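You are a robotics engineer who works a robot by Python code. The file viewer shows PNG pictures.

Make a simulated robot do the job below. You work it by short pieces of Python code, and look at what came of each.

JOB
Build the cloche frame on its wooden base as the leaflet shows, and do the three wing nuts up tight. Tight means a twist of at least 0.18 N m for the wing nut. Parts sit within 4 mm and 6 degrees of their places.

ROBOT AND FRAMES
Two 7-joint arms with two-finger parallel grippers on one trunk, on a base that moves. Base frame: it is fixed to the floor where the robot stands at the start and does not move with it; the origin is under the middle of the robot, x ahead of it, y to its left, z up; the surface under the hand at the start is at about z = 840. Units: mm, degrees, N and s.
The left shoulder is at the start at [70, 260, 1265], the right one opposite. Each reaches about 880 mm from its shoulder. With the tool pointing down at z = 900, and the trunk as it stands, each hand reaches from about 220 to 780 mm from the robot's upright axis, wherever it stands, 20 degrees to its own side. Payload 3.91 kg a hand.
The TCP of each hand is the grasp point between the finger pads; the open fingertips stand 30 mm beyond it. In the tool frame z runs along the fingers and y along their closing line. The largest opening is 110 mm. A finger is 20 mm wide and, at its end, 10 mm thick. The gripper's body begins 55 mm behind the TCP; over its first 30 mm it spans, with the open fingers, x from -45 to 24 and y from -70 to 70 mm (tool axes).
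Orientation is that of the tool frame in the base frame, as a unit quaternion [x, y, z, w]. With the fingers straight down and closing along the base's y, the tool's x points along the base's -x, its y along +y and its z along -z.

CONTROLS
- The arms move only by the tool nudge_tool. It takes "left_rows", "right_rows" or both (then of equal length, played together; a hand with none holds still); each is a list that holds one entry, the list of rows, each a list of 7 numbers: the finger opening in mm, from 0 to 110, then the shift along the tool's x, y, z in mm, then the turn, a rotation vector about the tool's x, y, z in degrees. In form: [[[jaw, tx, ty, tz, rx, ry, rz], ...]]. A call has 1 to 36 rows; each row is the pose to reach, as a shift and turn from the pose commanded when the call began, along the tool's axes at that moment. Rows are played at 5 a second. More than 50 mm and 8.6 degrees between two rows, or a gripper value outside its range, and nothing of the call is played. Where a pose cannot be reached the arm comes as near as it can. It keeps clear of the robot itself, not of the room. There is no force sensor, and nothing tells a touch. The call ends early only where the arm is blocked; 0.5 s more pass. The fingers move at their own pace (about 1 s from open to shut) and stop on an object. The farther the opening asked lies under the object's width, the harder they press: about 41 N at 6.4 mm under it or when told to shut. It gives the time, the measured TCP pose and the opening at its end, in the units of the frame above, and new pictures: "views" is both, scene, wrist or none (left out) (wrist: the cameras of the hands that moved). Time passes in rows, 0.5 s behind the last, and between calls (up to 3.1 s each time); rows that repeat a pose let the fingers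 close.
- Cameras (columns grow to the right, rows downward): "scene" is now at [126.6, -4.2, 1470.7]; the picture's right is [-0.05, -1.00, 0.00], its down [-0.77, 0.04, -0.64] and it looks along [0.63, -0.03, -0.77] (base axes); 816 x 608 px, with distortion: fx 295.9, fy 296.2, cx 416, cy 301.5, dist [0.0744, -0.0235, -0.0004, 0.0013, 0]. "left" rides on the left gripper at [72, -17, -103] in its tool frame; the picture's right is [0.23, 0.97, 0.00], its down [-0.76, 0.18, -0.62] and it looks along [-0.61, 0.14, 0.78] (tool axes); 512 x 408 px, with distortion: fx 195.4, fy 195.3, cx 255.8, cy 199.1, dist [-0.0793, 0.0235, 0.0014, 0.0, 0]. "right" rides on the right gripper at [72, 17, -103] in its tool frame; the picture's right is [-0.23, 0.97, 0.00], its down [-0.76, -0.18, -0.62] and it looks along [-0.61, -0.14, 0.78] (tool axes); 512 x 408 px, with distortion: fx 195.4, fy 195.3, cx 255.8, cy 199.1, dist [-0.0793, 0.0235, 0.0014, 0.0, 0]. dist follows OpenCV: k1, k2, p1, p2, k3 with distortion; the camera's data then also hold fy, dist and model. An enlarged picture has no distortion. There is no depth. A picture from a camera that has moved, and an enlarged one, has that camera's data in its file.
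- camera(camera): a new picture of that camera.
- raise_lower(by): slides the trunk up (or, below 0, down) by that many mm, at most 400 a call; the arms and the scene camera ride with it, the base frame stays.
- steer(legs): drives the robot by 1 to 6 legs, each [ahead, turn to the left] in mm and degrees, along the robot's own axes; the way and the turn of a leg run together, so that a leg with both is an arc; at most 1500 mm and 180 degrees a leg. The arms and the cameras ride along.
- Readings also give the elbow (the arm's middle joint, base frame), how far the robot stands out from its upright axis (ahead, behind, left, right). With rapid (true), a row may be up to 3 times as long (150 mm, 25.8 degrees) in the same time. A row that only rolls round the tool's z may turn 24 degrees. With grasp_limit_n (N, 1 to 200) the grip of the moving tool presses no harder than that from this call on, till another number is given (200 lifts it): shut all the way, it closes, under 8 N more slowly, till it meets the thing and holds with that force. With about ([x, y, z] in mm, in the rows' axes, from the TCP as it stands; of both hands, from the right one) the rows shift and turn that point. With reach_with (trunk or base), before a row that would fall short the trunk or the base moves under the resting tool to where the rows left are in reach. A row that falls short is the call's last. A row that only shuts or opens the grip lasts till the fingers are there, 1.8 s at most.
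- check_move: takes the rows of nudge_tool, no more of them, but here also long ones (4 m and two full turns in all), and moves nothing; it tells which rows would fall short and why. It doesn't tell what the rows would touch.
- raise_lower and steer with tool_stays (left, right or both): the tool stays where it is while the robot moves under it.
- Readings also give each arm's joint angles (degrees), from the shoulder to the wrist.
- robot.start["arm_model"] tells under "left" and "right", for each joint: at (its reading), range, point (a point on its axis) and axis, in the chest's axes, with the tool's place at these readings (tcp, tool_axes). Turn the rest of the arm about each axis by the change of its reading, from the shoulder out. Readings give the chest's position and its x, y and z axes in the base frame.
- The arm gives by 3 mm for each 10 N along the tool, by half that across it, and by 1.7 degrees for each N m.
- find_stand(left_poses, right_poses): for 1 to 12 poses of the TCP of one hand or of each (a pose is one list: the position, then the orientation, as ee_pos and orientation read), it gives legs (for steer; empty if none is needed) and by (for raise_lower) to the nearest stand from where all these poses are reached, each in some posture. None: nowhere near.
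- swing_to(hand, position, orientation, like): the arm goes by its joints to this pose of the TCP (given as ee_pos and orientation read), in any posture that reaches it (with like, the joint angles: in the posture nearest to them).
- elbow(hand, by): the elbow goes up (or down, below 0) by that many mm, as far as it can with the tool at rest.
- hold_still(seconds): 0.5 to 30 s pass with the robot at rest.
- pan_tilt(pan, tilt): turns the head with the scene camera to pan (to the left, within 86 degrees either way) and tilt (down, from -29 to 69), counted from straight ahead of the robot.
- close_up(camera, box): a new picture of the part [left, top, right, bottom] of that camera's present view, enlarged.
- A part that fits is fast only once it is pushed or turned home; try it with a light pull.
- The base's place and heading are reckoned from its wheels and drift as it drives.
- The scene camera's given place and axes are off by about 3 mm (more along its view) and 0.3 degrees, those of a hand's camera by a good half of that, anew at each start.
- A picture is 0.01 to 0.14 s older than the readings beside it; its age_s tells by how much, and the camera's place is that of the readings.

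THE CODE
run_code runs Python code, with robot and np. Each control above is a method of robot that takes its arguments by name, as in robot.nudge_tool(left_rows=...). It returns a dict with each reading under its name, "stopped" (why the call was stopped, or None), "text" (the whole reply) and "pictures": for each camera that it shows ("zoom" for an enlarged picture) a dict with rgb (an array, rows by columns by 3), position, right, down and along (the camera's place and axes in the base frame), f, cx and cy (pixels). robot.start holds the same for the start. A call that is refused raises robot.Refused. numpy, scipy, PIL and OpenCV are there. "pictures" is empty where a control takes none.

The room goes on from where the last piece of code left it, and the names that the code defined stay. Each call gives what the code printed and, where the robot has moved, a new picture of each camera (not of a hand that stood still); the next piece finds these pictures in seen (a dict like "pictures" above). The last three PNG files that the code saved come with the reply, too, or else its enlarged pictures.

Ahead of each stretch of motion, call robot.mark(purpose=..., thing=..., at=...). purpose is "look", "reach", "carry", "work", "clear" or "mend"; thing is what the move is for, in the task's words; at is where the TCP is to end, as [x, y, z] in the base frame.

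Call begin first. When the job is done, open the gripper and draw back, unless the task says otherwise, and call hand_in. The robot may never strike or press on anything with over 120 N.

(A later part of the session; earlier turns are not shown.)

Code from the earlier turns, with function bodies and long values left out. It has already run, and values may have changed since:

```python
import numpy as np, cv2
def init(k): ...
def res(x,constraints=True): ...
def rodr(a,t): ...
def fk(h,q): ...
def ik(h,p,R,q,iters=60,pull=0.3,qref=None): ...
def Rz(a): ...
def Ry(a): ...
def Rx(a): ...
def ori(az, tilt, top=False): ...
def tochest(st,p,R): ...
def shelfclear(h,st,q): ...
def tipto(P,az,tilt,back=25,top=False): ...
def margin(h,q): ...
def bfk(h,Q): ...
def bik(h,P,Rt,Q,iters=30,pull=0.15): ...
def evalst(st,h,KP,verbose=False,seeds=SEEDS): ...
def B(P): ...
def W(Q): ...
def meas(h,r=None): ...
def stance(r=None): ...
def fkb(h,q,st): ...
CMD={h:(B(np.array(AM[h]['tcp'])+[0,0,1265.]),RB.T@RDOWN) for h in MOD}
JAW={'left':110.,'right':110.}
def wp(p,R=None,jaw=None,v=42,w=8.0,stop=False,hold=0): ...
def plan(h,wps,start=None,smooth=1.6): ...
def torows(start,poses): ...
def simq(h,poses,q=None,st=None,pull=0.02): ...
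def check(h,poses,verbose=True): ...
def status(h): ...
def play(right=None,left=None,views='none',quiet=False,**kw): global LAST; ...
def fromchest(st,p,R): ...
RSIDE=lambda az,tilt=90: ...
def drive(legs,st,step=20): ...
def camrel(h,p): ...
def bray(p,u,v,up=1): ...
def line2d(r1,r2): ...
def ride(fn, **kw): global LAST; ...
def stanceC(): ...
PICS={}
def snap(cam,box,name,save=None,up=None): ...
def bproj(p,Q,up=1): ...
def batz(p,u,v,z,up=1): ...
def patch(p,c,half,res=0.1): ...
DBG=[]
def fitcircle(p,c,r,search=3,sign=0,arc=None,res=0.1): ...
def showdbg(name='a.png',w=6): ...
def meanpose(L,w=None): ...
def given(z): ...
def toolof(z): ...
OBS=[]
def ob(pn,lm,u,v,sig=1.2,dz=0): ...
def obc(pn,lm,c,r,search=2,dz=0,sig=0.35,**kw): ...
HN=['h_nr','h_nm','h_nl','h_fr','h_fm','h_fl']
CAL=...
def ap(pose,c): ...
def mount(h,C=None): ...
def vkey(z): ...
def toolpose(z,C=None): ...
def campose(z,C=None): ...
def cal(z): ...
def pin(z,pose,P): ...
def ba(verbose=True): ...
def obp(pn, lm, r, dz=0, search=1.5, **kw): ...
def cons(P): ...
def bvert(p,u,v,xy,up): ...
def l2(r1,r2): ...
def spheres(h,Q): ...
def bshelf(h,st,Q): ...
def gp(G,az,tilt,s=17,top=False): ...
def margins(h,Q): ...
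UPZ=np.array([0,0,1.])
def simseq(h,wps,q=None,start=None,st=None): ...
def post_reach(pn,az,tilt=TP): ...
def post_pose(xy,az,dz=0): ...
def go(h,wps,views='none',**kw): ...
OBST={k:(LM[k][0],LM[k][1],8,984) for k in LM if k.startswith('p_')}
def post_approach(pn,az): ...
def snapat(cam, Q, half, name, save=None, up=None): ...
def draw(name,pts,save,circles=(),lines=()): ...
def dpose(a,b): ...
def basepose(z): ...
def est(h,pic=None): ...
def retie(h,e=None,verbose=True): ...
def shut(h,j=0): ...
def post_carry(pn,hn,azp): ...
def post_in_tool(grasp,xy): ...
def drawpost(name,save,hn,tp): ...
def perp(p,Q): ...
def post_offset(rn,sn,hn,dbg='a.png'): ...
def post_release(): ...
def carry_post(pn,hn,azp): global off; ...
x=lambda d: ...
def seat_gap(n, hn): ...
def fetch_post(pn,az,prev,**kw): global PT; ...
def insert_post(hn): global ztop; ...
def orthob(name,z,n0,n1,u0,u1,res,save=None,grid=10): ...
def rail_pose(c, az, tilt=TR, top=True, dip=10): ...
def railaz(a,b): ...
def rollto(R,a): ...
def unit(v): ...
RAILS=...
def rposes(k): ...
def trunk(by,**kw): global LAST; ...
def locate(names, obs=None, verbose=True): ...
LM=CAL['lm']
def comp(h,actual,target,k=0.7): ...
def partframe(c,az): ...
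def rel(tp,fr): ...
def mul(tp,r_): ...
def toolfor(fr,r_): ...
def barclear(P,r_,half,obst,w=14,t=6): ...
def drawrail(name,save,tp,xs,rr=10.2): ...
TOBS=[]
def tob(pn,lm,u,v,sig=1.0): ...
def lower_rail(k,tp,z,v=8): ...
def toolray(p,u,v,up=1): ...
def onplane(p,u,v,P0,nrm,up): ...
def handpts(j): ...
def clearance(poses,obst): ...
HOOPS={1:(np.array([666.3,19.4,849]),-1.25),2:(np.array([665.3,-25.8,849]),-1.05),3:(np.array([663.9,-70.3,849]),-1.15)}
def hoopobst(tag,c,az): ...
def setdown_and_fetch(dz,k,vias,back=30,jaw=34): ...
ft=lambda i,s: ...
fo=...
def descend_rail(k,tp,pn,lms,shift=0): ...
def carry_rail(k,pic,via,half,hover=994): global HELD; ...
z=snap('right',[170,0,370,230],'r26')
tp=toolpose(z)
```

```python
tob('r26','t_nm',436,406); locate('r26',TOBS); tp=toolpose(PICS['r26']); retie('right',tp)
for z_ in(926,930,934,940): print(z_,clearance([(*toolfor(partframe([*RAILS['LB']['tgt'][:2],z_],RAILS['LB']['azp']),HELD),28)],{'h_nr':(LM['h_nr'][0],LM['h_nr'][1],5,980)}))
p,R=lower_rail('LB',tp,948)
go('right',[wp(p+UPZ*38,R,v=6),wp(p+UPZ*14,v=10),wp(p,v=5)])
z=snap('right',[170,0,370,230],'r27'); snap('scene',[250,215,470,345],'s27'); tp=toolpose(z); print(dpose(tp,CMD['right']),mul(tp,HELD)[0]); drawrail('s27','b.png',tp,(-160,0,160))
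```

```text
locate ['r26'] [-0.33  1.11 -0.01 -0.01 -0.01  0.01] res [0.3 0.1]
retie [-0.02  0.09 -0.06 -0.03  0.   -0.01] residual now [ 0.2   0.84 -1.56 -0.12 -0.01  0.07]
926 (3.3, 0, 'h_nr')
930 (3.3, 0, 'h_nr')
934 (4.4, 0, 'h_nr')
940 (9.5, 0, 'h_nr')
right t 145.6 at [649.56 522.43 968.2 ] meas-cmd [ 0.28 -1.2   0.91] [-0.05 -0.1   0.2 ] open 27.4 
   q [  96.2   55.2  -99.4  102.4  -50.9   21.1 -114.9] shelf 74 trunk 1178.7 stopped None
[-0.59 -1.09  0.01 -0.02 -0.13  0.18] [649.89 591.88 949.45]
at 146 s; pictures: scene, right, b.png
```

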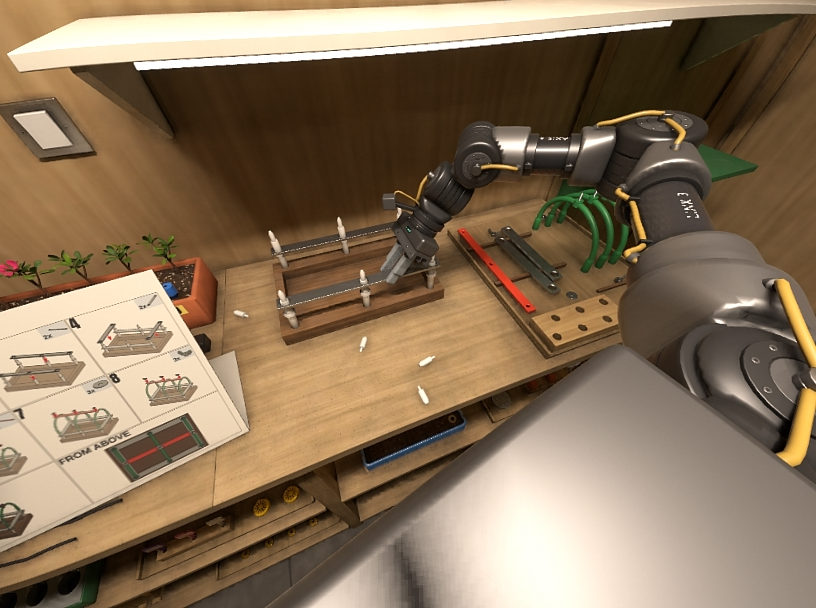

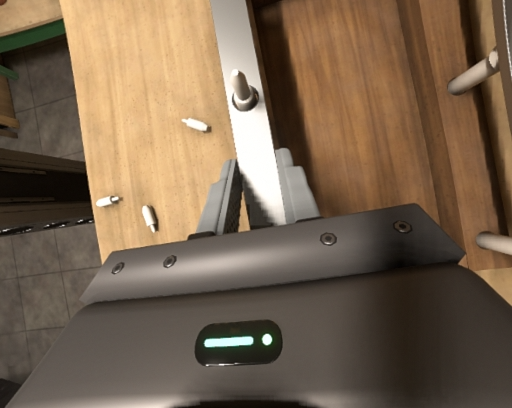

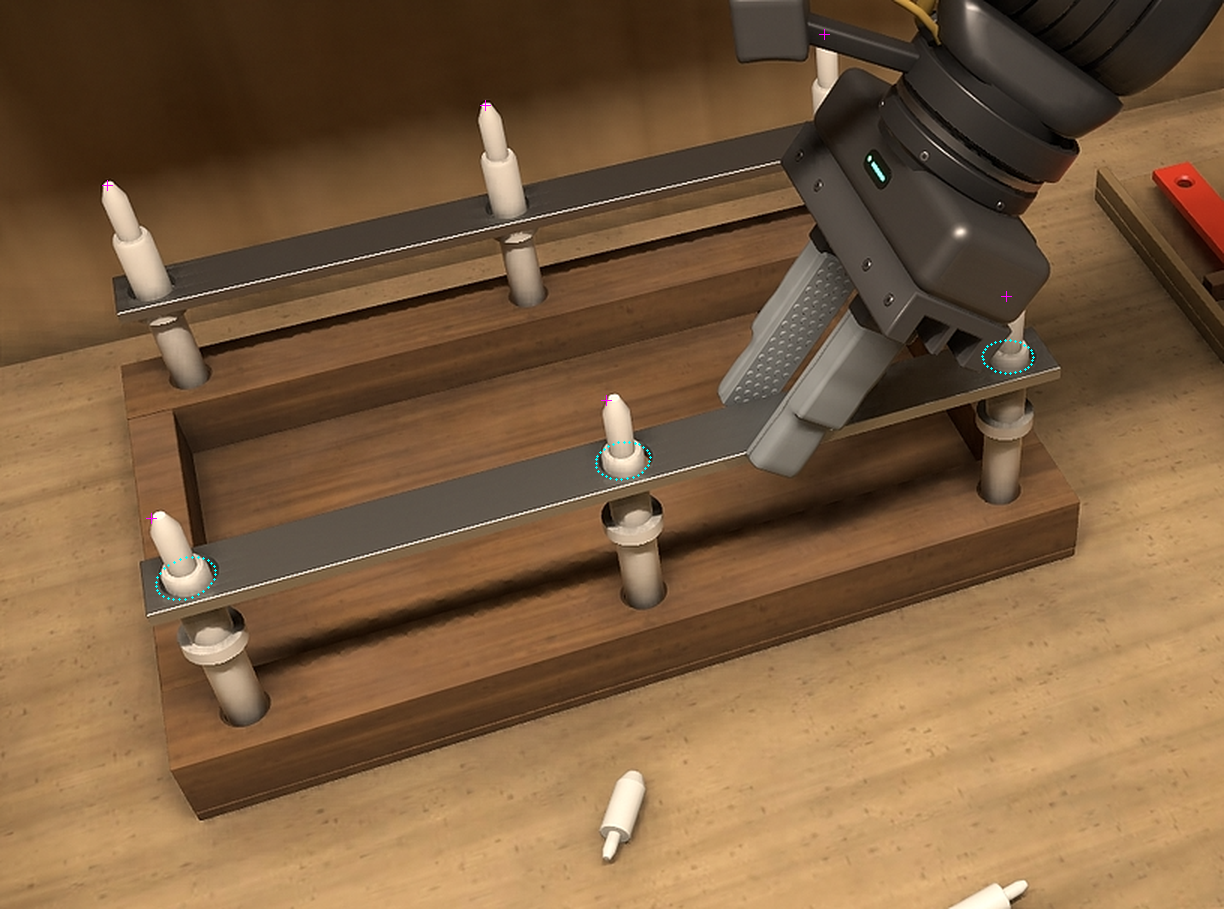

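```python
def setdown_and_fetch(d,k,vias,back=20,jaw=33):
    p1,R1=CMD['right']; p1=p1+np.array(d)
    P1=plan('right',[wp(p1,v=7)])+[(p1,R1,40)]; JAW['right']=40
    p,R=rposes(k)[0]; b=-Rz(RAILS[k]['az'])[:,0]
    P=plan('right',[wp(p1-R1[:,2]*10+UPZ*25,v=25),wp(p1-R1[:,2]*25+UPZ*62)]+[wp(p+np.array(v),R,jaw) for v in vias]+[wp(p+UPZ*30+b*back,R,v=25)],start=(p1,R1))
    Q,E,S=simq('right',P1+P); c=clearance(P,OBST); print(len(P1),len(P),'err',E.max().round(1),margins('right',Q).round(),'shelf',S.min().round(),c,clearance([(p,R,jaw)],OBST)); cm=check('right',P1+P)
    assert E.max()<2 and S.min()>8 and c[0]>3 and 'every' in cm['text']
    robot.mark(purpose='reach',thing='long rail' if k[0]=='L' else 'short rail',at=[float(x) for x in W(p)])
    play(right=P1+P)
setdown_and_fetch([0,1.6,-19.5],'SA',[[-20,70,125]])
z=snap('right',[150,0,370,200],'r28'); print(dpose(toolpose(z),CMD['right'])); RC=[(LM[k],10.2) for k in LM if k[:3] in('SA_','SB_')]; draw('r28',[],'a.png',RC)
snap('scene',[255,180,455,350],'s28'); draw('s28',[LM['t'+k[1:]] for k in HN],'b.png')
```

```text
6 20 err 0.0 [66. 52. 44. 22. 16. 91. 56.] shelf 35.0 (6.6, 0, 'h_nr') (71.0, 0, 'hoop1_-90')
right 26 rows | every row is in reach | sim err 0.0 shelf min 35 at 9 q [  92.   95. -103.  109.  -43.  -17.  -74.]
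right t 151.5 at [620.9  157.62 917.  ] meas-cmd [-0.91 -0.57  0.5 ] [0.05 0.22 0.3 ] open 33.5 
   q [  99.7   95.2 -109.1  109.2  -45.2  -16.7  -74.3] shelf 221 trunk 1175.8 stopped None
[-1.93  1.26 -0.47  0.01  0.25  0.28]
at 151 s; pictures: scene, right, a.png, b.png
```

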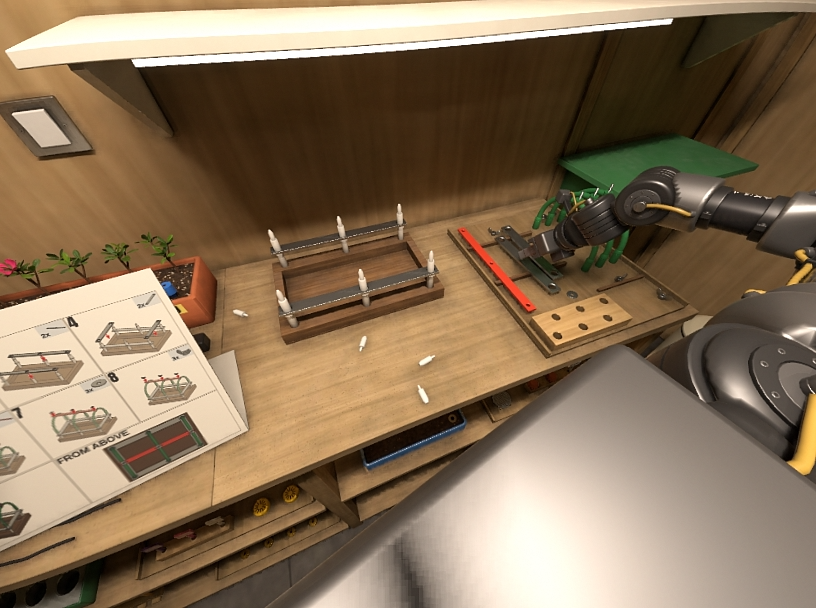

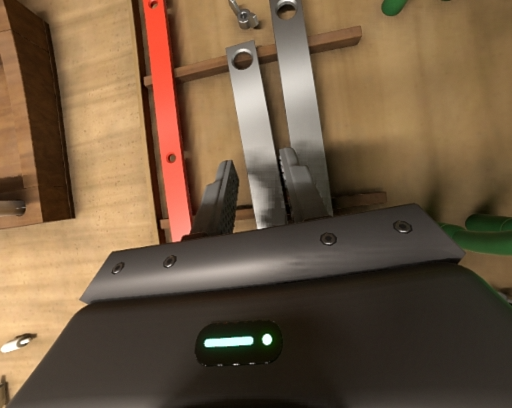

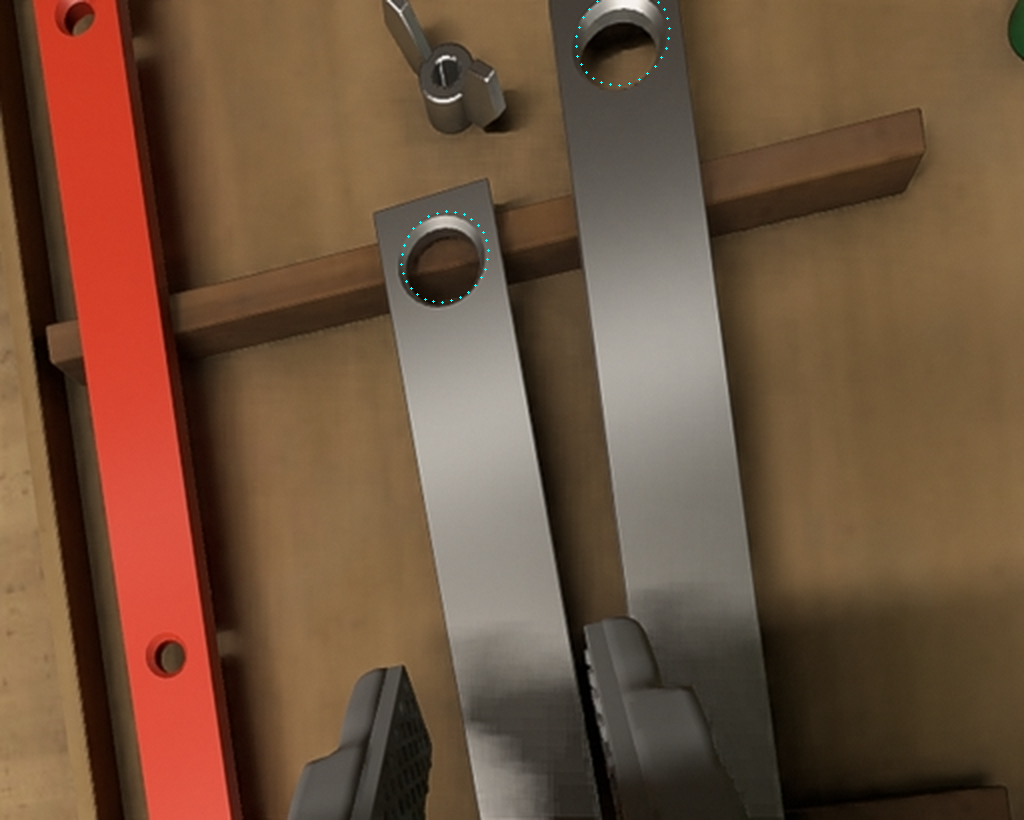

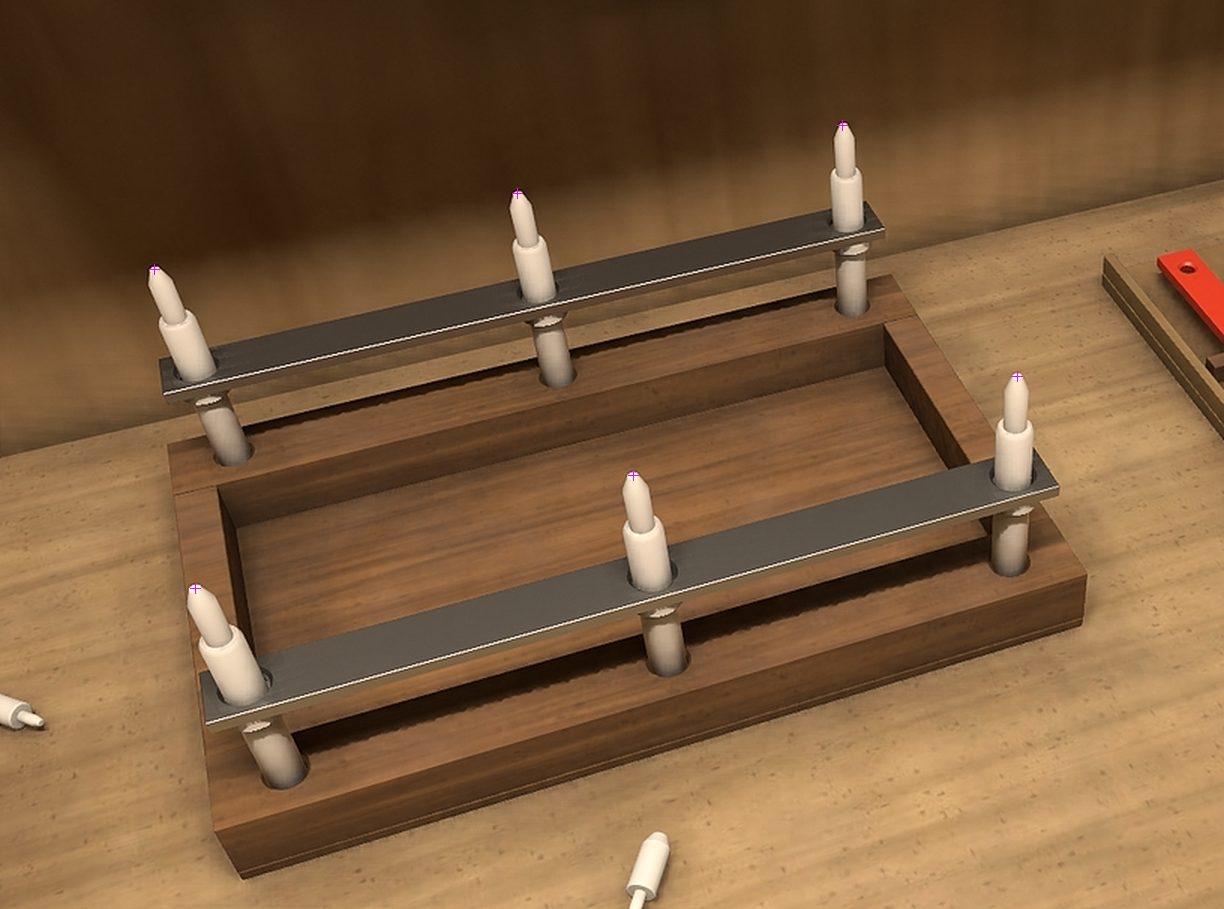

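```python
print(obp('r28','SA_far',10.2,search=2.4,sig=.6),obp('r28','red_mid',5.5,search=2.4,sig=.6)); locate('r28'); DBG.clear()
tp=toolpose(PICS['r28']); retie('right',tp); RAILS['SA']['off']=26
def descend_rail(k,tp,pn,lms,shift=0):
    t=rposes(k)[0]; p,R=comp('right',tp,(t[0]+[0,shift,0],t[1]),0.7)
    go('right',[wp(p+UPZ*17-Rz(RAILS[k]['az'])[:,0]*8,R,v=14),wp(p,R,v=7)])
    snap('right',[110,0,340,200],pn)
    for lm in lms: print(lm,obp(pn,lm,10.2 if lm[0]!='r' else 5.5,search=2.4,sig=.6))
    locate(pn); DBG.clear(); print(dpose(toolpose(PICS[pn]),t)); draw(pn,[],'a.png',[(LM[l],10.2) for l in lms])
descend_rail('SA',tp,'r29',['SA_far','red_mid'],1.0)
```

```text
(array([-0.68,  0.95,  0.  ]), np.float64(10.256028149938345), np.float64(0.7977752106334883)) (array([-0.39,  0.78,  0.  ]), np.float64(5.53456082337658), np.float64(0.6630576143262603))
locate ['r28'] [ 0.41  0.89 -0.03 -0.02  0.02 -0.  ] res [ 0.2 -0.4  0.1  0.2]
retie [-0.08 -0.1  -0.01  0.    0.02 -0.02] residual now [-1.43  0.48 -0.17 -0.01  0.22  0.29]
right t 153.1 at [657.2  160.35 886.1 ] meas-cmd [ 0.4   0.88 -0.52] [-0.04  0.43 -0.03] open 33.5 
   q [  94.8   88.8 -112.2  101.8  -36.6  -15.8  -74.7] shelf 219 trunk 1175.8 stopped None
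SA_far (array([-0.23,  0.73,  0.  ]), np.float64(10.223816034947598), np.float64(0.8092438981829589))
red_mid (array([0.81, 0.27, 0.  ]), np.float64(5.309631219564357), np.float64(0.7024043884702417))
locate ['r29'] [ 0.09  0.85 -1.02  0.01  0.02 -0.04] res [ 0.  -0.8  0.3  1.2]
[-0.58  0.28 -0.21 -0.05  0.19 -0.25]
at 153 s; pictures: scene, right, a.png
```

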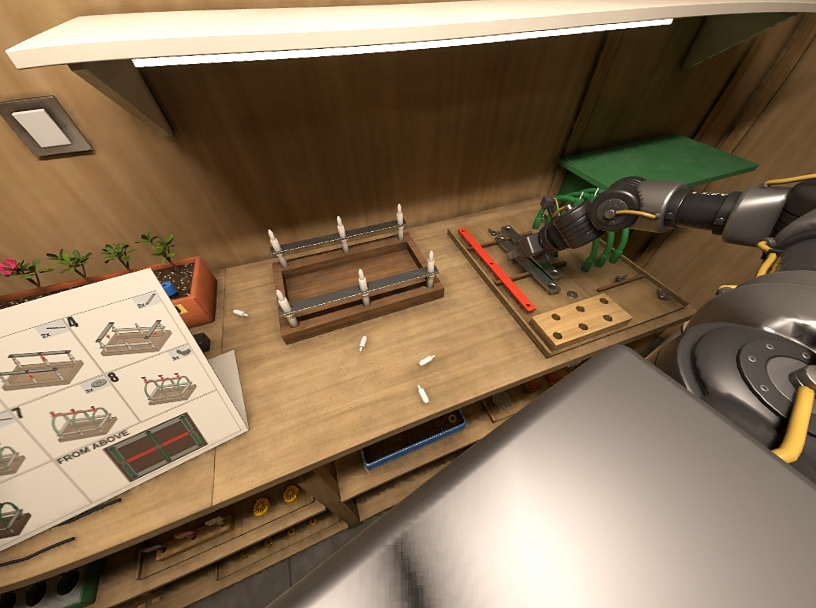

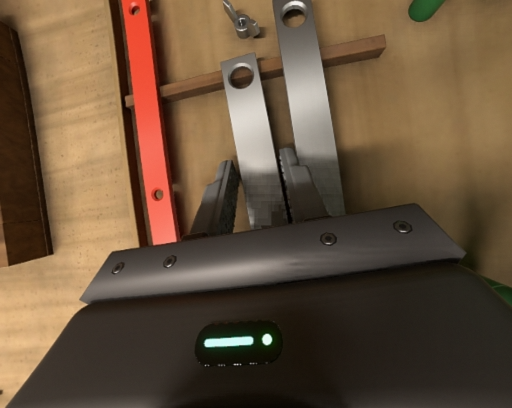

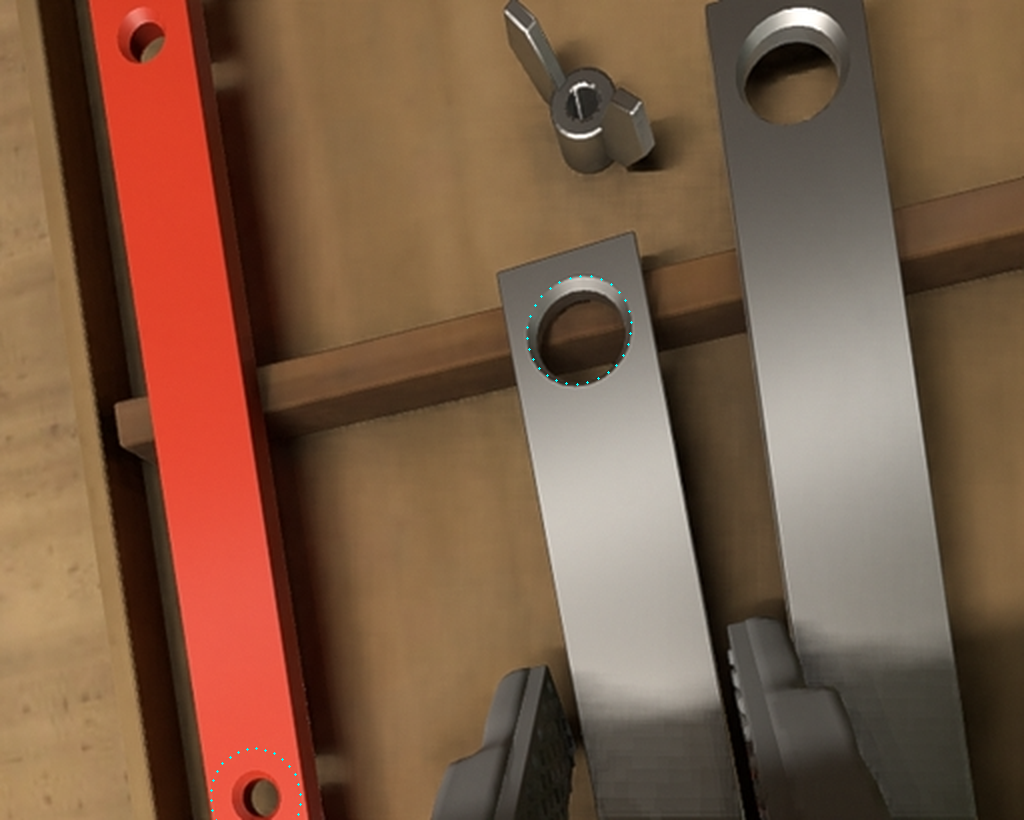

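```python
carry_rail('SA','r29',[[5,15,50],[50,130,136]],120,994)
z=snap('right',[170,0,370,200],'r30'); snap('scene',[215,180,385,330],'s30'); tp=toolpose(z); print(dpose(tp,CMD['right']))
drawrail('r30','a.png',tp,(-105,105)); drawrail('s30','b.png',tp,(-105,105))
```

```text
held [-25.11   0.35   5.3 ]
20 err 0.0 [63. 23. 36. 33.  8. 90. 97.] shelf 14.0 ((8.0, 19, 'h_fl'), 874) (56.7, 10, 'h_nr')
right 20 rows | every row is in reach | sim err 0.0 shelf min 14 at 17 q [ 105.   -0. -107.   67.  -73.  -17.  -11.]
right t 157.9 at [ 774.29  751.75 1013.2 ] meas-cmd [-1.05  0.51 -0.38] [-0.14 -0.16  0.26] open 27.0 
   q [ 107.2   -1.3 -112.6   68.9  -69.1  -13.3   -8.5] shelf 20 trunk 1177.5 stopped None
[-1.41  0.91 -0.25 -0.15 -0.09  0.26]
at 158 s; pictures: scene, right, a.png, b.png
```

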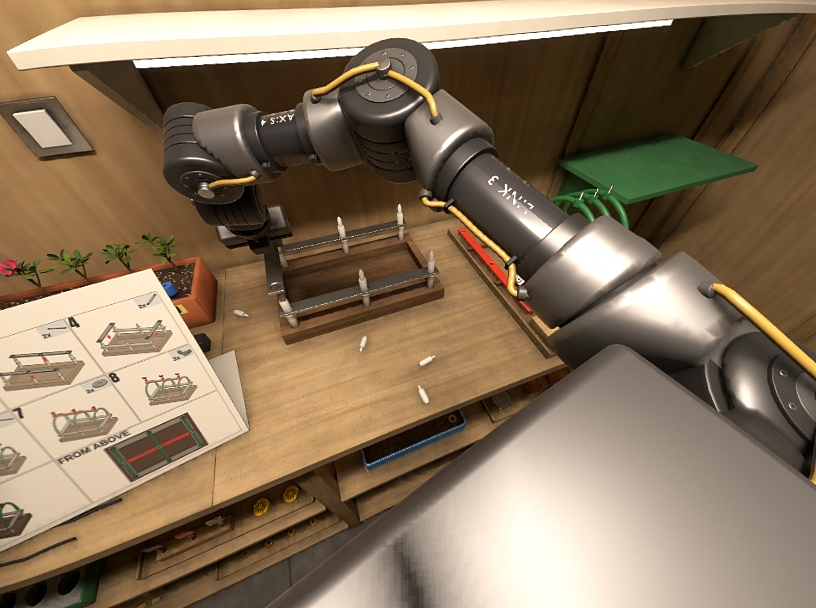

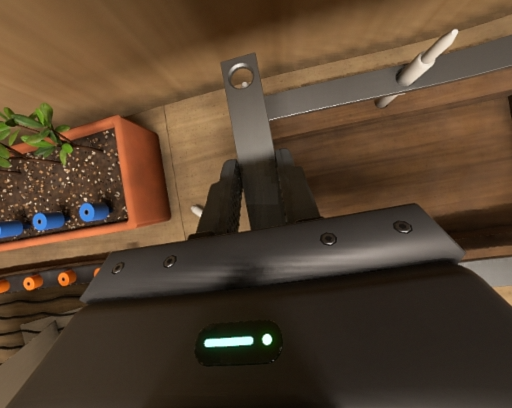

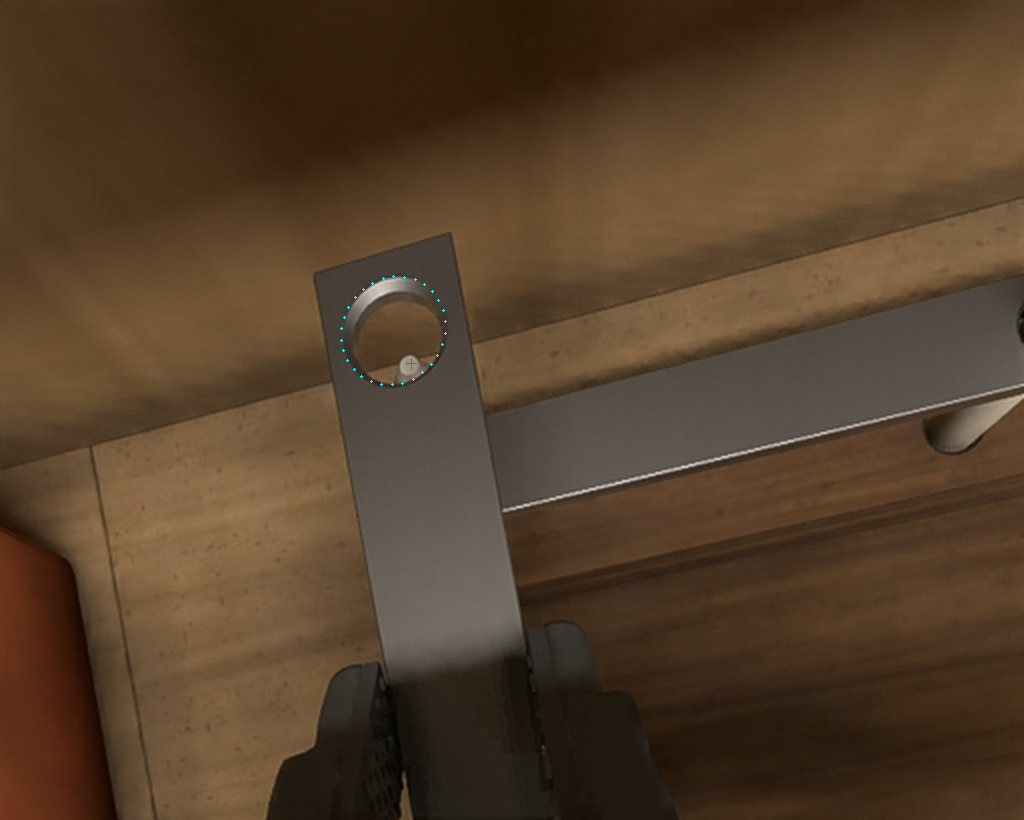

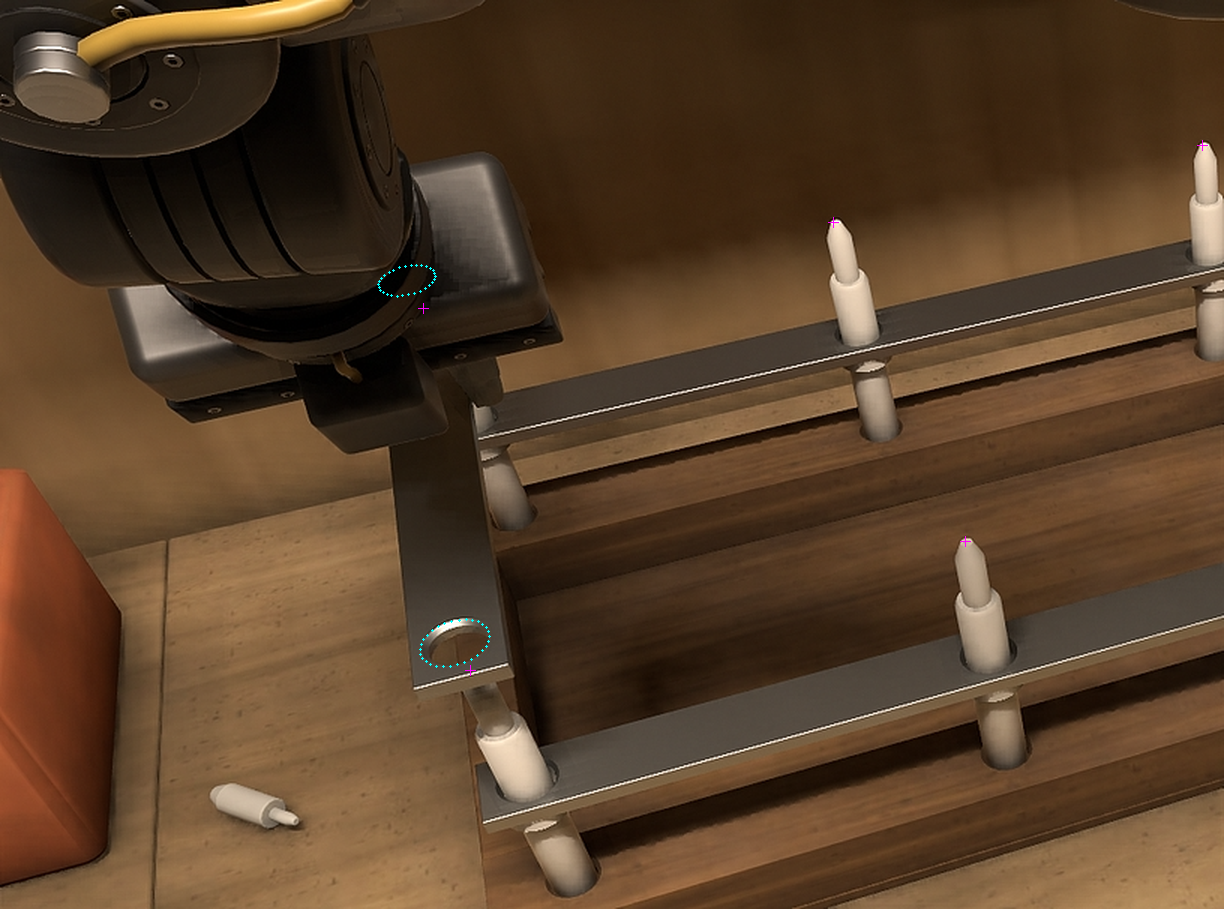

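```python
tob('r30','t_fl',409,365); locate('r30',TOBS); tp=toolpose(PICS['r30']); retie('right',tp)
p,R=lower_rail('SA',tp,948)
go('right',[wp(p+UPZ*36,R,v=6),wp(p+UPZ*14,v=10),wp(p,v=5)])
z=snap('right',[170,0,370,200],'r31'); snap('scene',[215,180,385,330],'s31'); tp=toolpose(z); c=mul(tp,HELD)[0]; print(dpose(tp,CMD['right']),c); drawrail('s31','b.png',tp,(-105,105))
assert c[2]<950.5
d=np.r_[(RAILS['SA']['tgt']-c)[:2]*.5,932.5-c[2]]
setdown_and_fetch(d,'SB',[[20,130,130]],jaw=36)
z=snap('right',[110,0,340,200],'r32'); print(dpose(toolpose(z),CMD['right'])); draw('r32',[],'a.png',[(LM['SB_far'],10.2)])
```

```text
locate ['r30'] [ 0.17  0.49  0.05 -0.01  0.    0.01] res [ 0.2 -0.1]
retie [-0.09  0.01 -0.01 -0.01 -0.02  0.02] residual now [-1.01  0.34 -0.15 -0.15 -0.07  0.22]
right t 160.0 at [778.77 750.71 968.  ] meas-cmd [ 2.58 -0.24  0.29] [-0.09  0.25  0.03] open 27.0 
   q [ 102.6   -1.6 -114.2   67.6  -66.2  -16.2   -8.5] shelf 54 trunk 1177.5 stopped None
[ 0.84  0.53 -0.01 -0.03  0.27  0.04] [760.35 751.93 948.21]
5 23 err 0.0 [52. 22. 32. 31. 11. 92. 95.] shelf 18.0 (31.9, 0, 'h_nl') (32.2, 0, 'hoop1_-5')
right 28 rows | every row is in reach | sim err 0.0 shelf min 18 at 8 q [ 105.   91. -115.   97.  -43.  -12.  -77.]
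right t 166.3 at [659.02 114.88 915.8 ] meas-cmd [ 0.54 -1.92 -0.73] [ 0.21 -0.09 -0.32] open 36.1 
   q [ 108.8   91.2 -118.8   96.8  -43.   -11.5  -77.2] shelf 198 trunk 1176.6 stopped None
[-0.26 -0.38 -0.78  0.23 -0.09 -0.21]
at 166 s; pictures: scene, right, b.png, a.png
```

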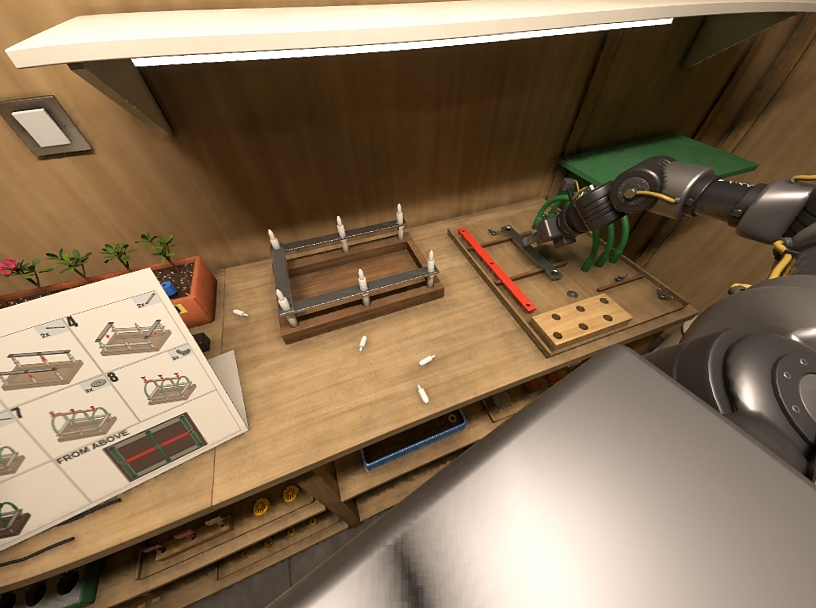

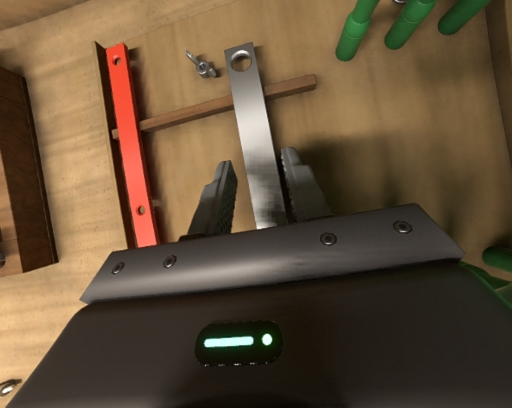

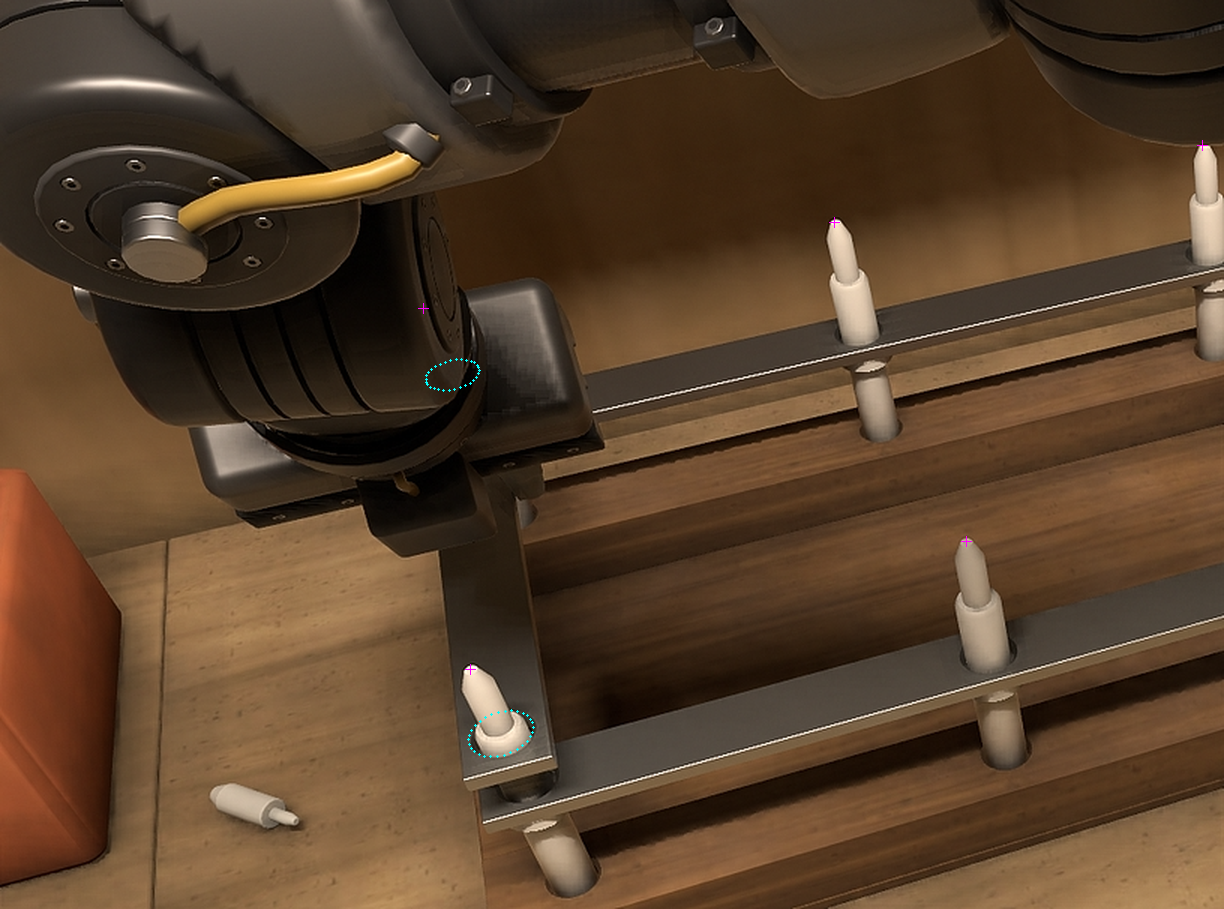

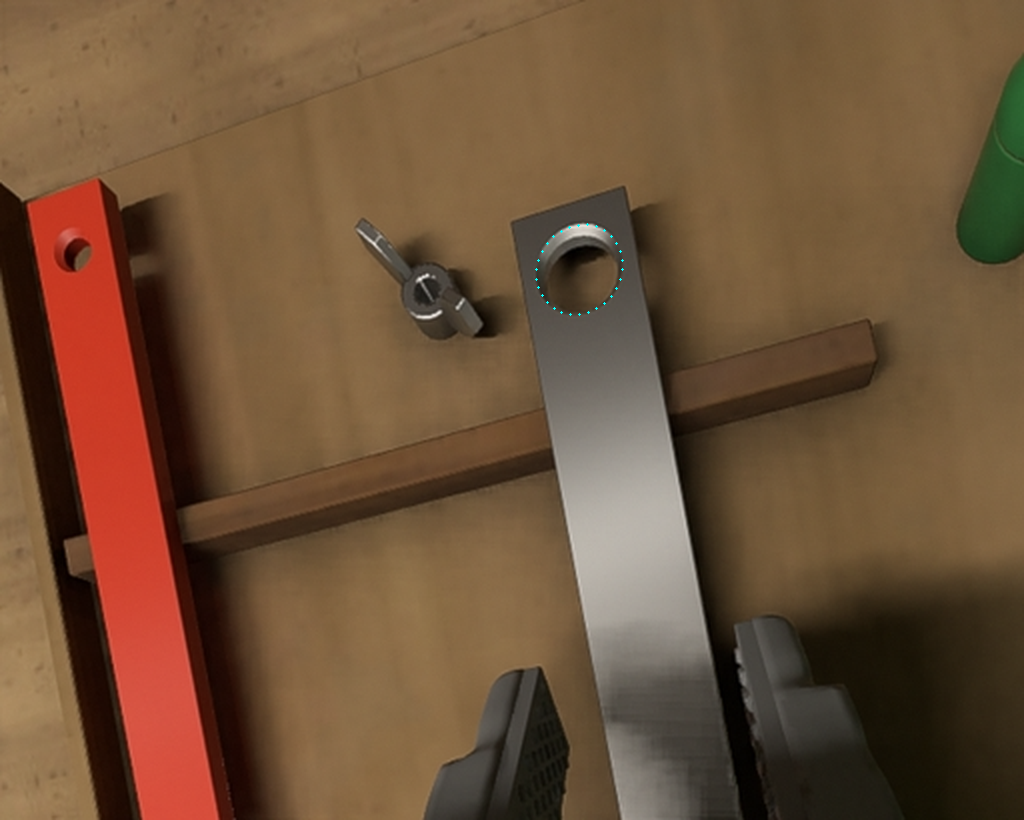

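```python
snap('right',[165,35,245,99],'r32n'); snap('right',[320,0,512,150],'r32h')
print(obp('r32','SB_far',10.2,search=2.4,sig=.6),obp('r32','red_far',5.5,search=2.4,sig=.6)); locate('r32'); DBG.clear()
tp=toolpose(PICS['r32']); retie('right',tp); RAILS['SB']['off']=20
descend_rail('SB',tp,'r33',['SB_far','red_far']); snap('right',[160,45,240,109],'r33n','c.png')
carry_rail('SB','r33',[[3,15,50],[30,130,136]],120,994)
z=snap('right',[170,0,370,200],'r34'); snap('scene',[330,180,500,330],'s34'); tp=toolpose(z); print(dpose(tp,CMD['right']))
drawrail('r34','a.png',tp,(-105,105)); drawrail('s34','b.png',tp,(-105,105))
```

```text
(array([ 0.1 , -0.01,  0.  ]), np.float64(10.345936083943668), np.float64(0.6770267197686965)) (array([0.25, 0.2 , 0.  ]), np.float64(5.472057155242917), np.float64(0.5614390140607906))
locate ['r32'] [-0.08  0.01  0.12 -0.01 -0.01 -0.01] res [-0.1 -0.1  0.1  0.1]
retie [-0.11 -0.06 -0.07  0.02  0.01 -0.01] residual now [-0.07 -0.33 -0.76  0.2  -0.09 -0.19]
right t 167.8 at [686.79 116.64 888.  ] meas-cmd [0.28 0.34 0.94] [-0.17  0.05  0.24] open 36.1 
   q [ 103.1   85.2 -121.8   90.4  -34.6   -9.2  -76.7] shelf 199 trunk 1176.6 stopped None
SB_far (array([0.32, 0.74, 0.  ]), np.float64(10.28762425352757), np.float64(0.7179157762199755))
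red_far (array([ 0.24, -0.19,  0.  ]), np.float64(4.931612275355496), np.float64(0.2617802501377975))
locate ['r33'] [-0.22  0.64 -0.82  0.03  0.01 -0.02] res [ 0.9 -0.2 -0.5  0.5]
[-0.22  0.6   0.85 -0.23  0.09  0.38]
held [-21.3    0.44   9.58]
14 err 0.0 [57. 61. 26. 38. 17. 92. 95.] shelf 19.0 ((8.0, 13, 'h_nr'), 874) (32.5, 0, 'hoop1_-40')
right 14 rows | every row is in reach | sim err 0.0 shelf min 19 at 12 q [ 108.   48. -107.  102.  -67.  -23.  -28.]
right t 171.7 at [ 764.46  430.41 1017.1 ] meas-cmd [ 0.95 -1.19  2.45] [-0.07 -0.09 -0.05] open 27.0 
   q [ 111.1   47.  -112.2  102.2  -64.   -21.7  -27.4] shelf 18 trunk 1178.6 stopped None
[ 0.38  0.43  1.29 -0.02 -0.03 -0.04]
at 172 s; pictures: scene, right, c.png, a.png, b.png
```

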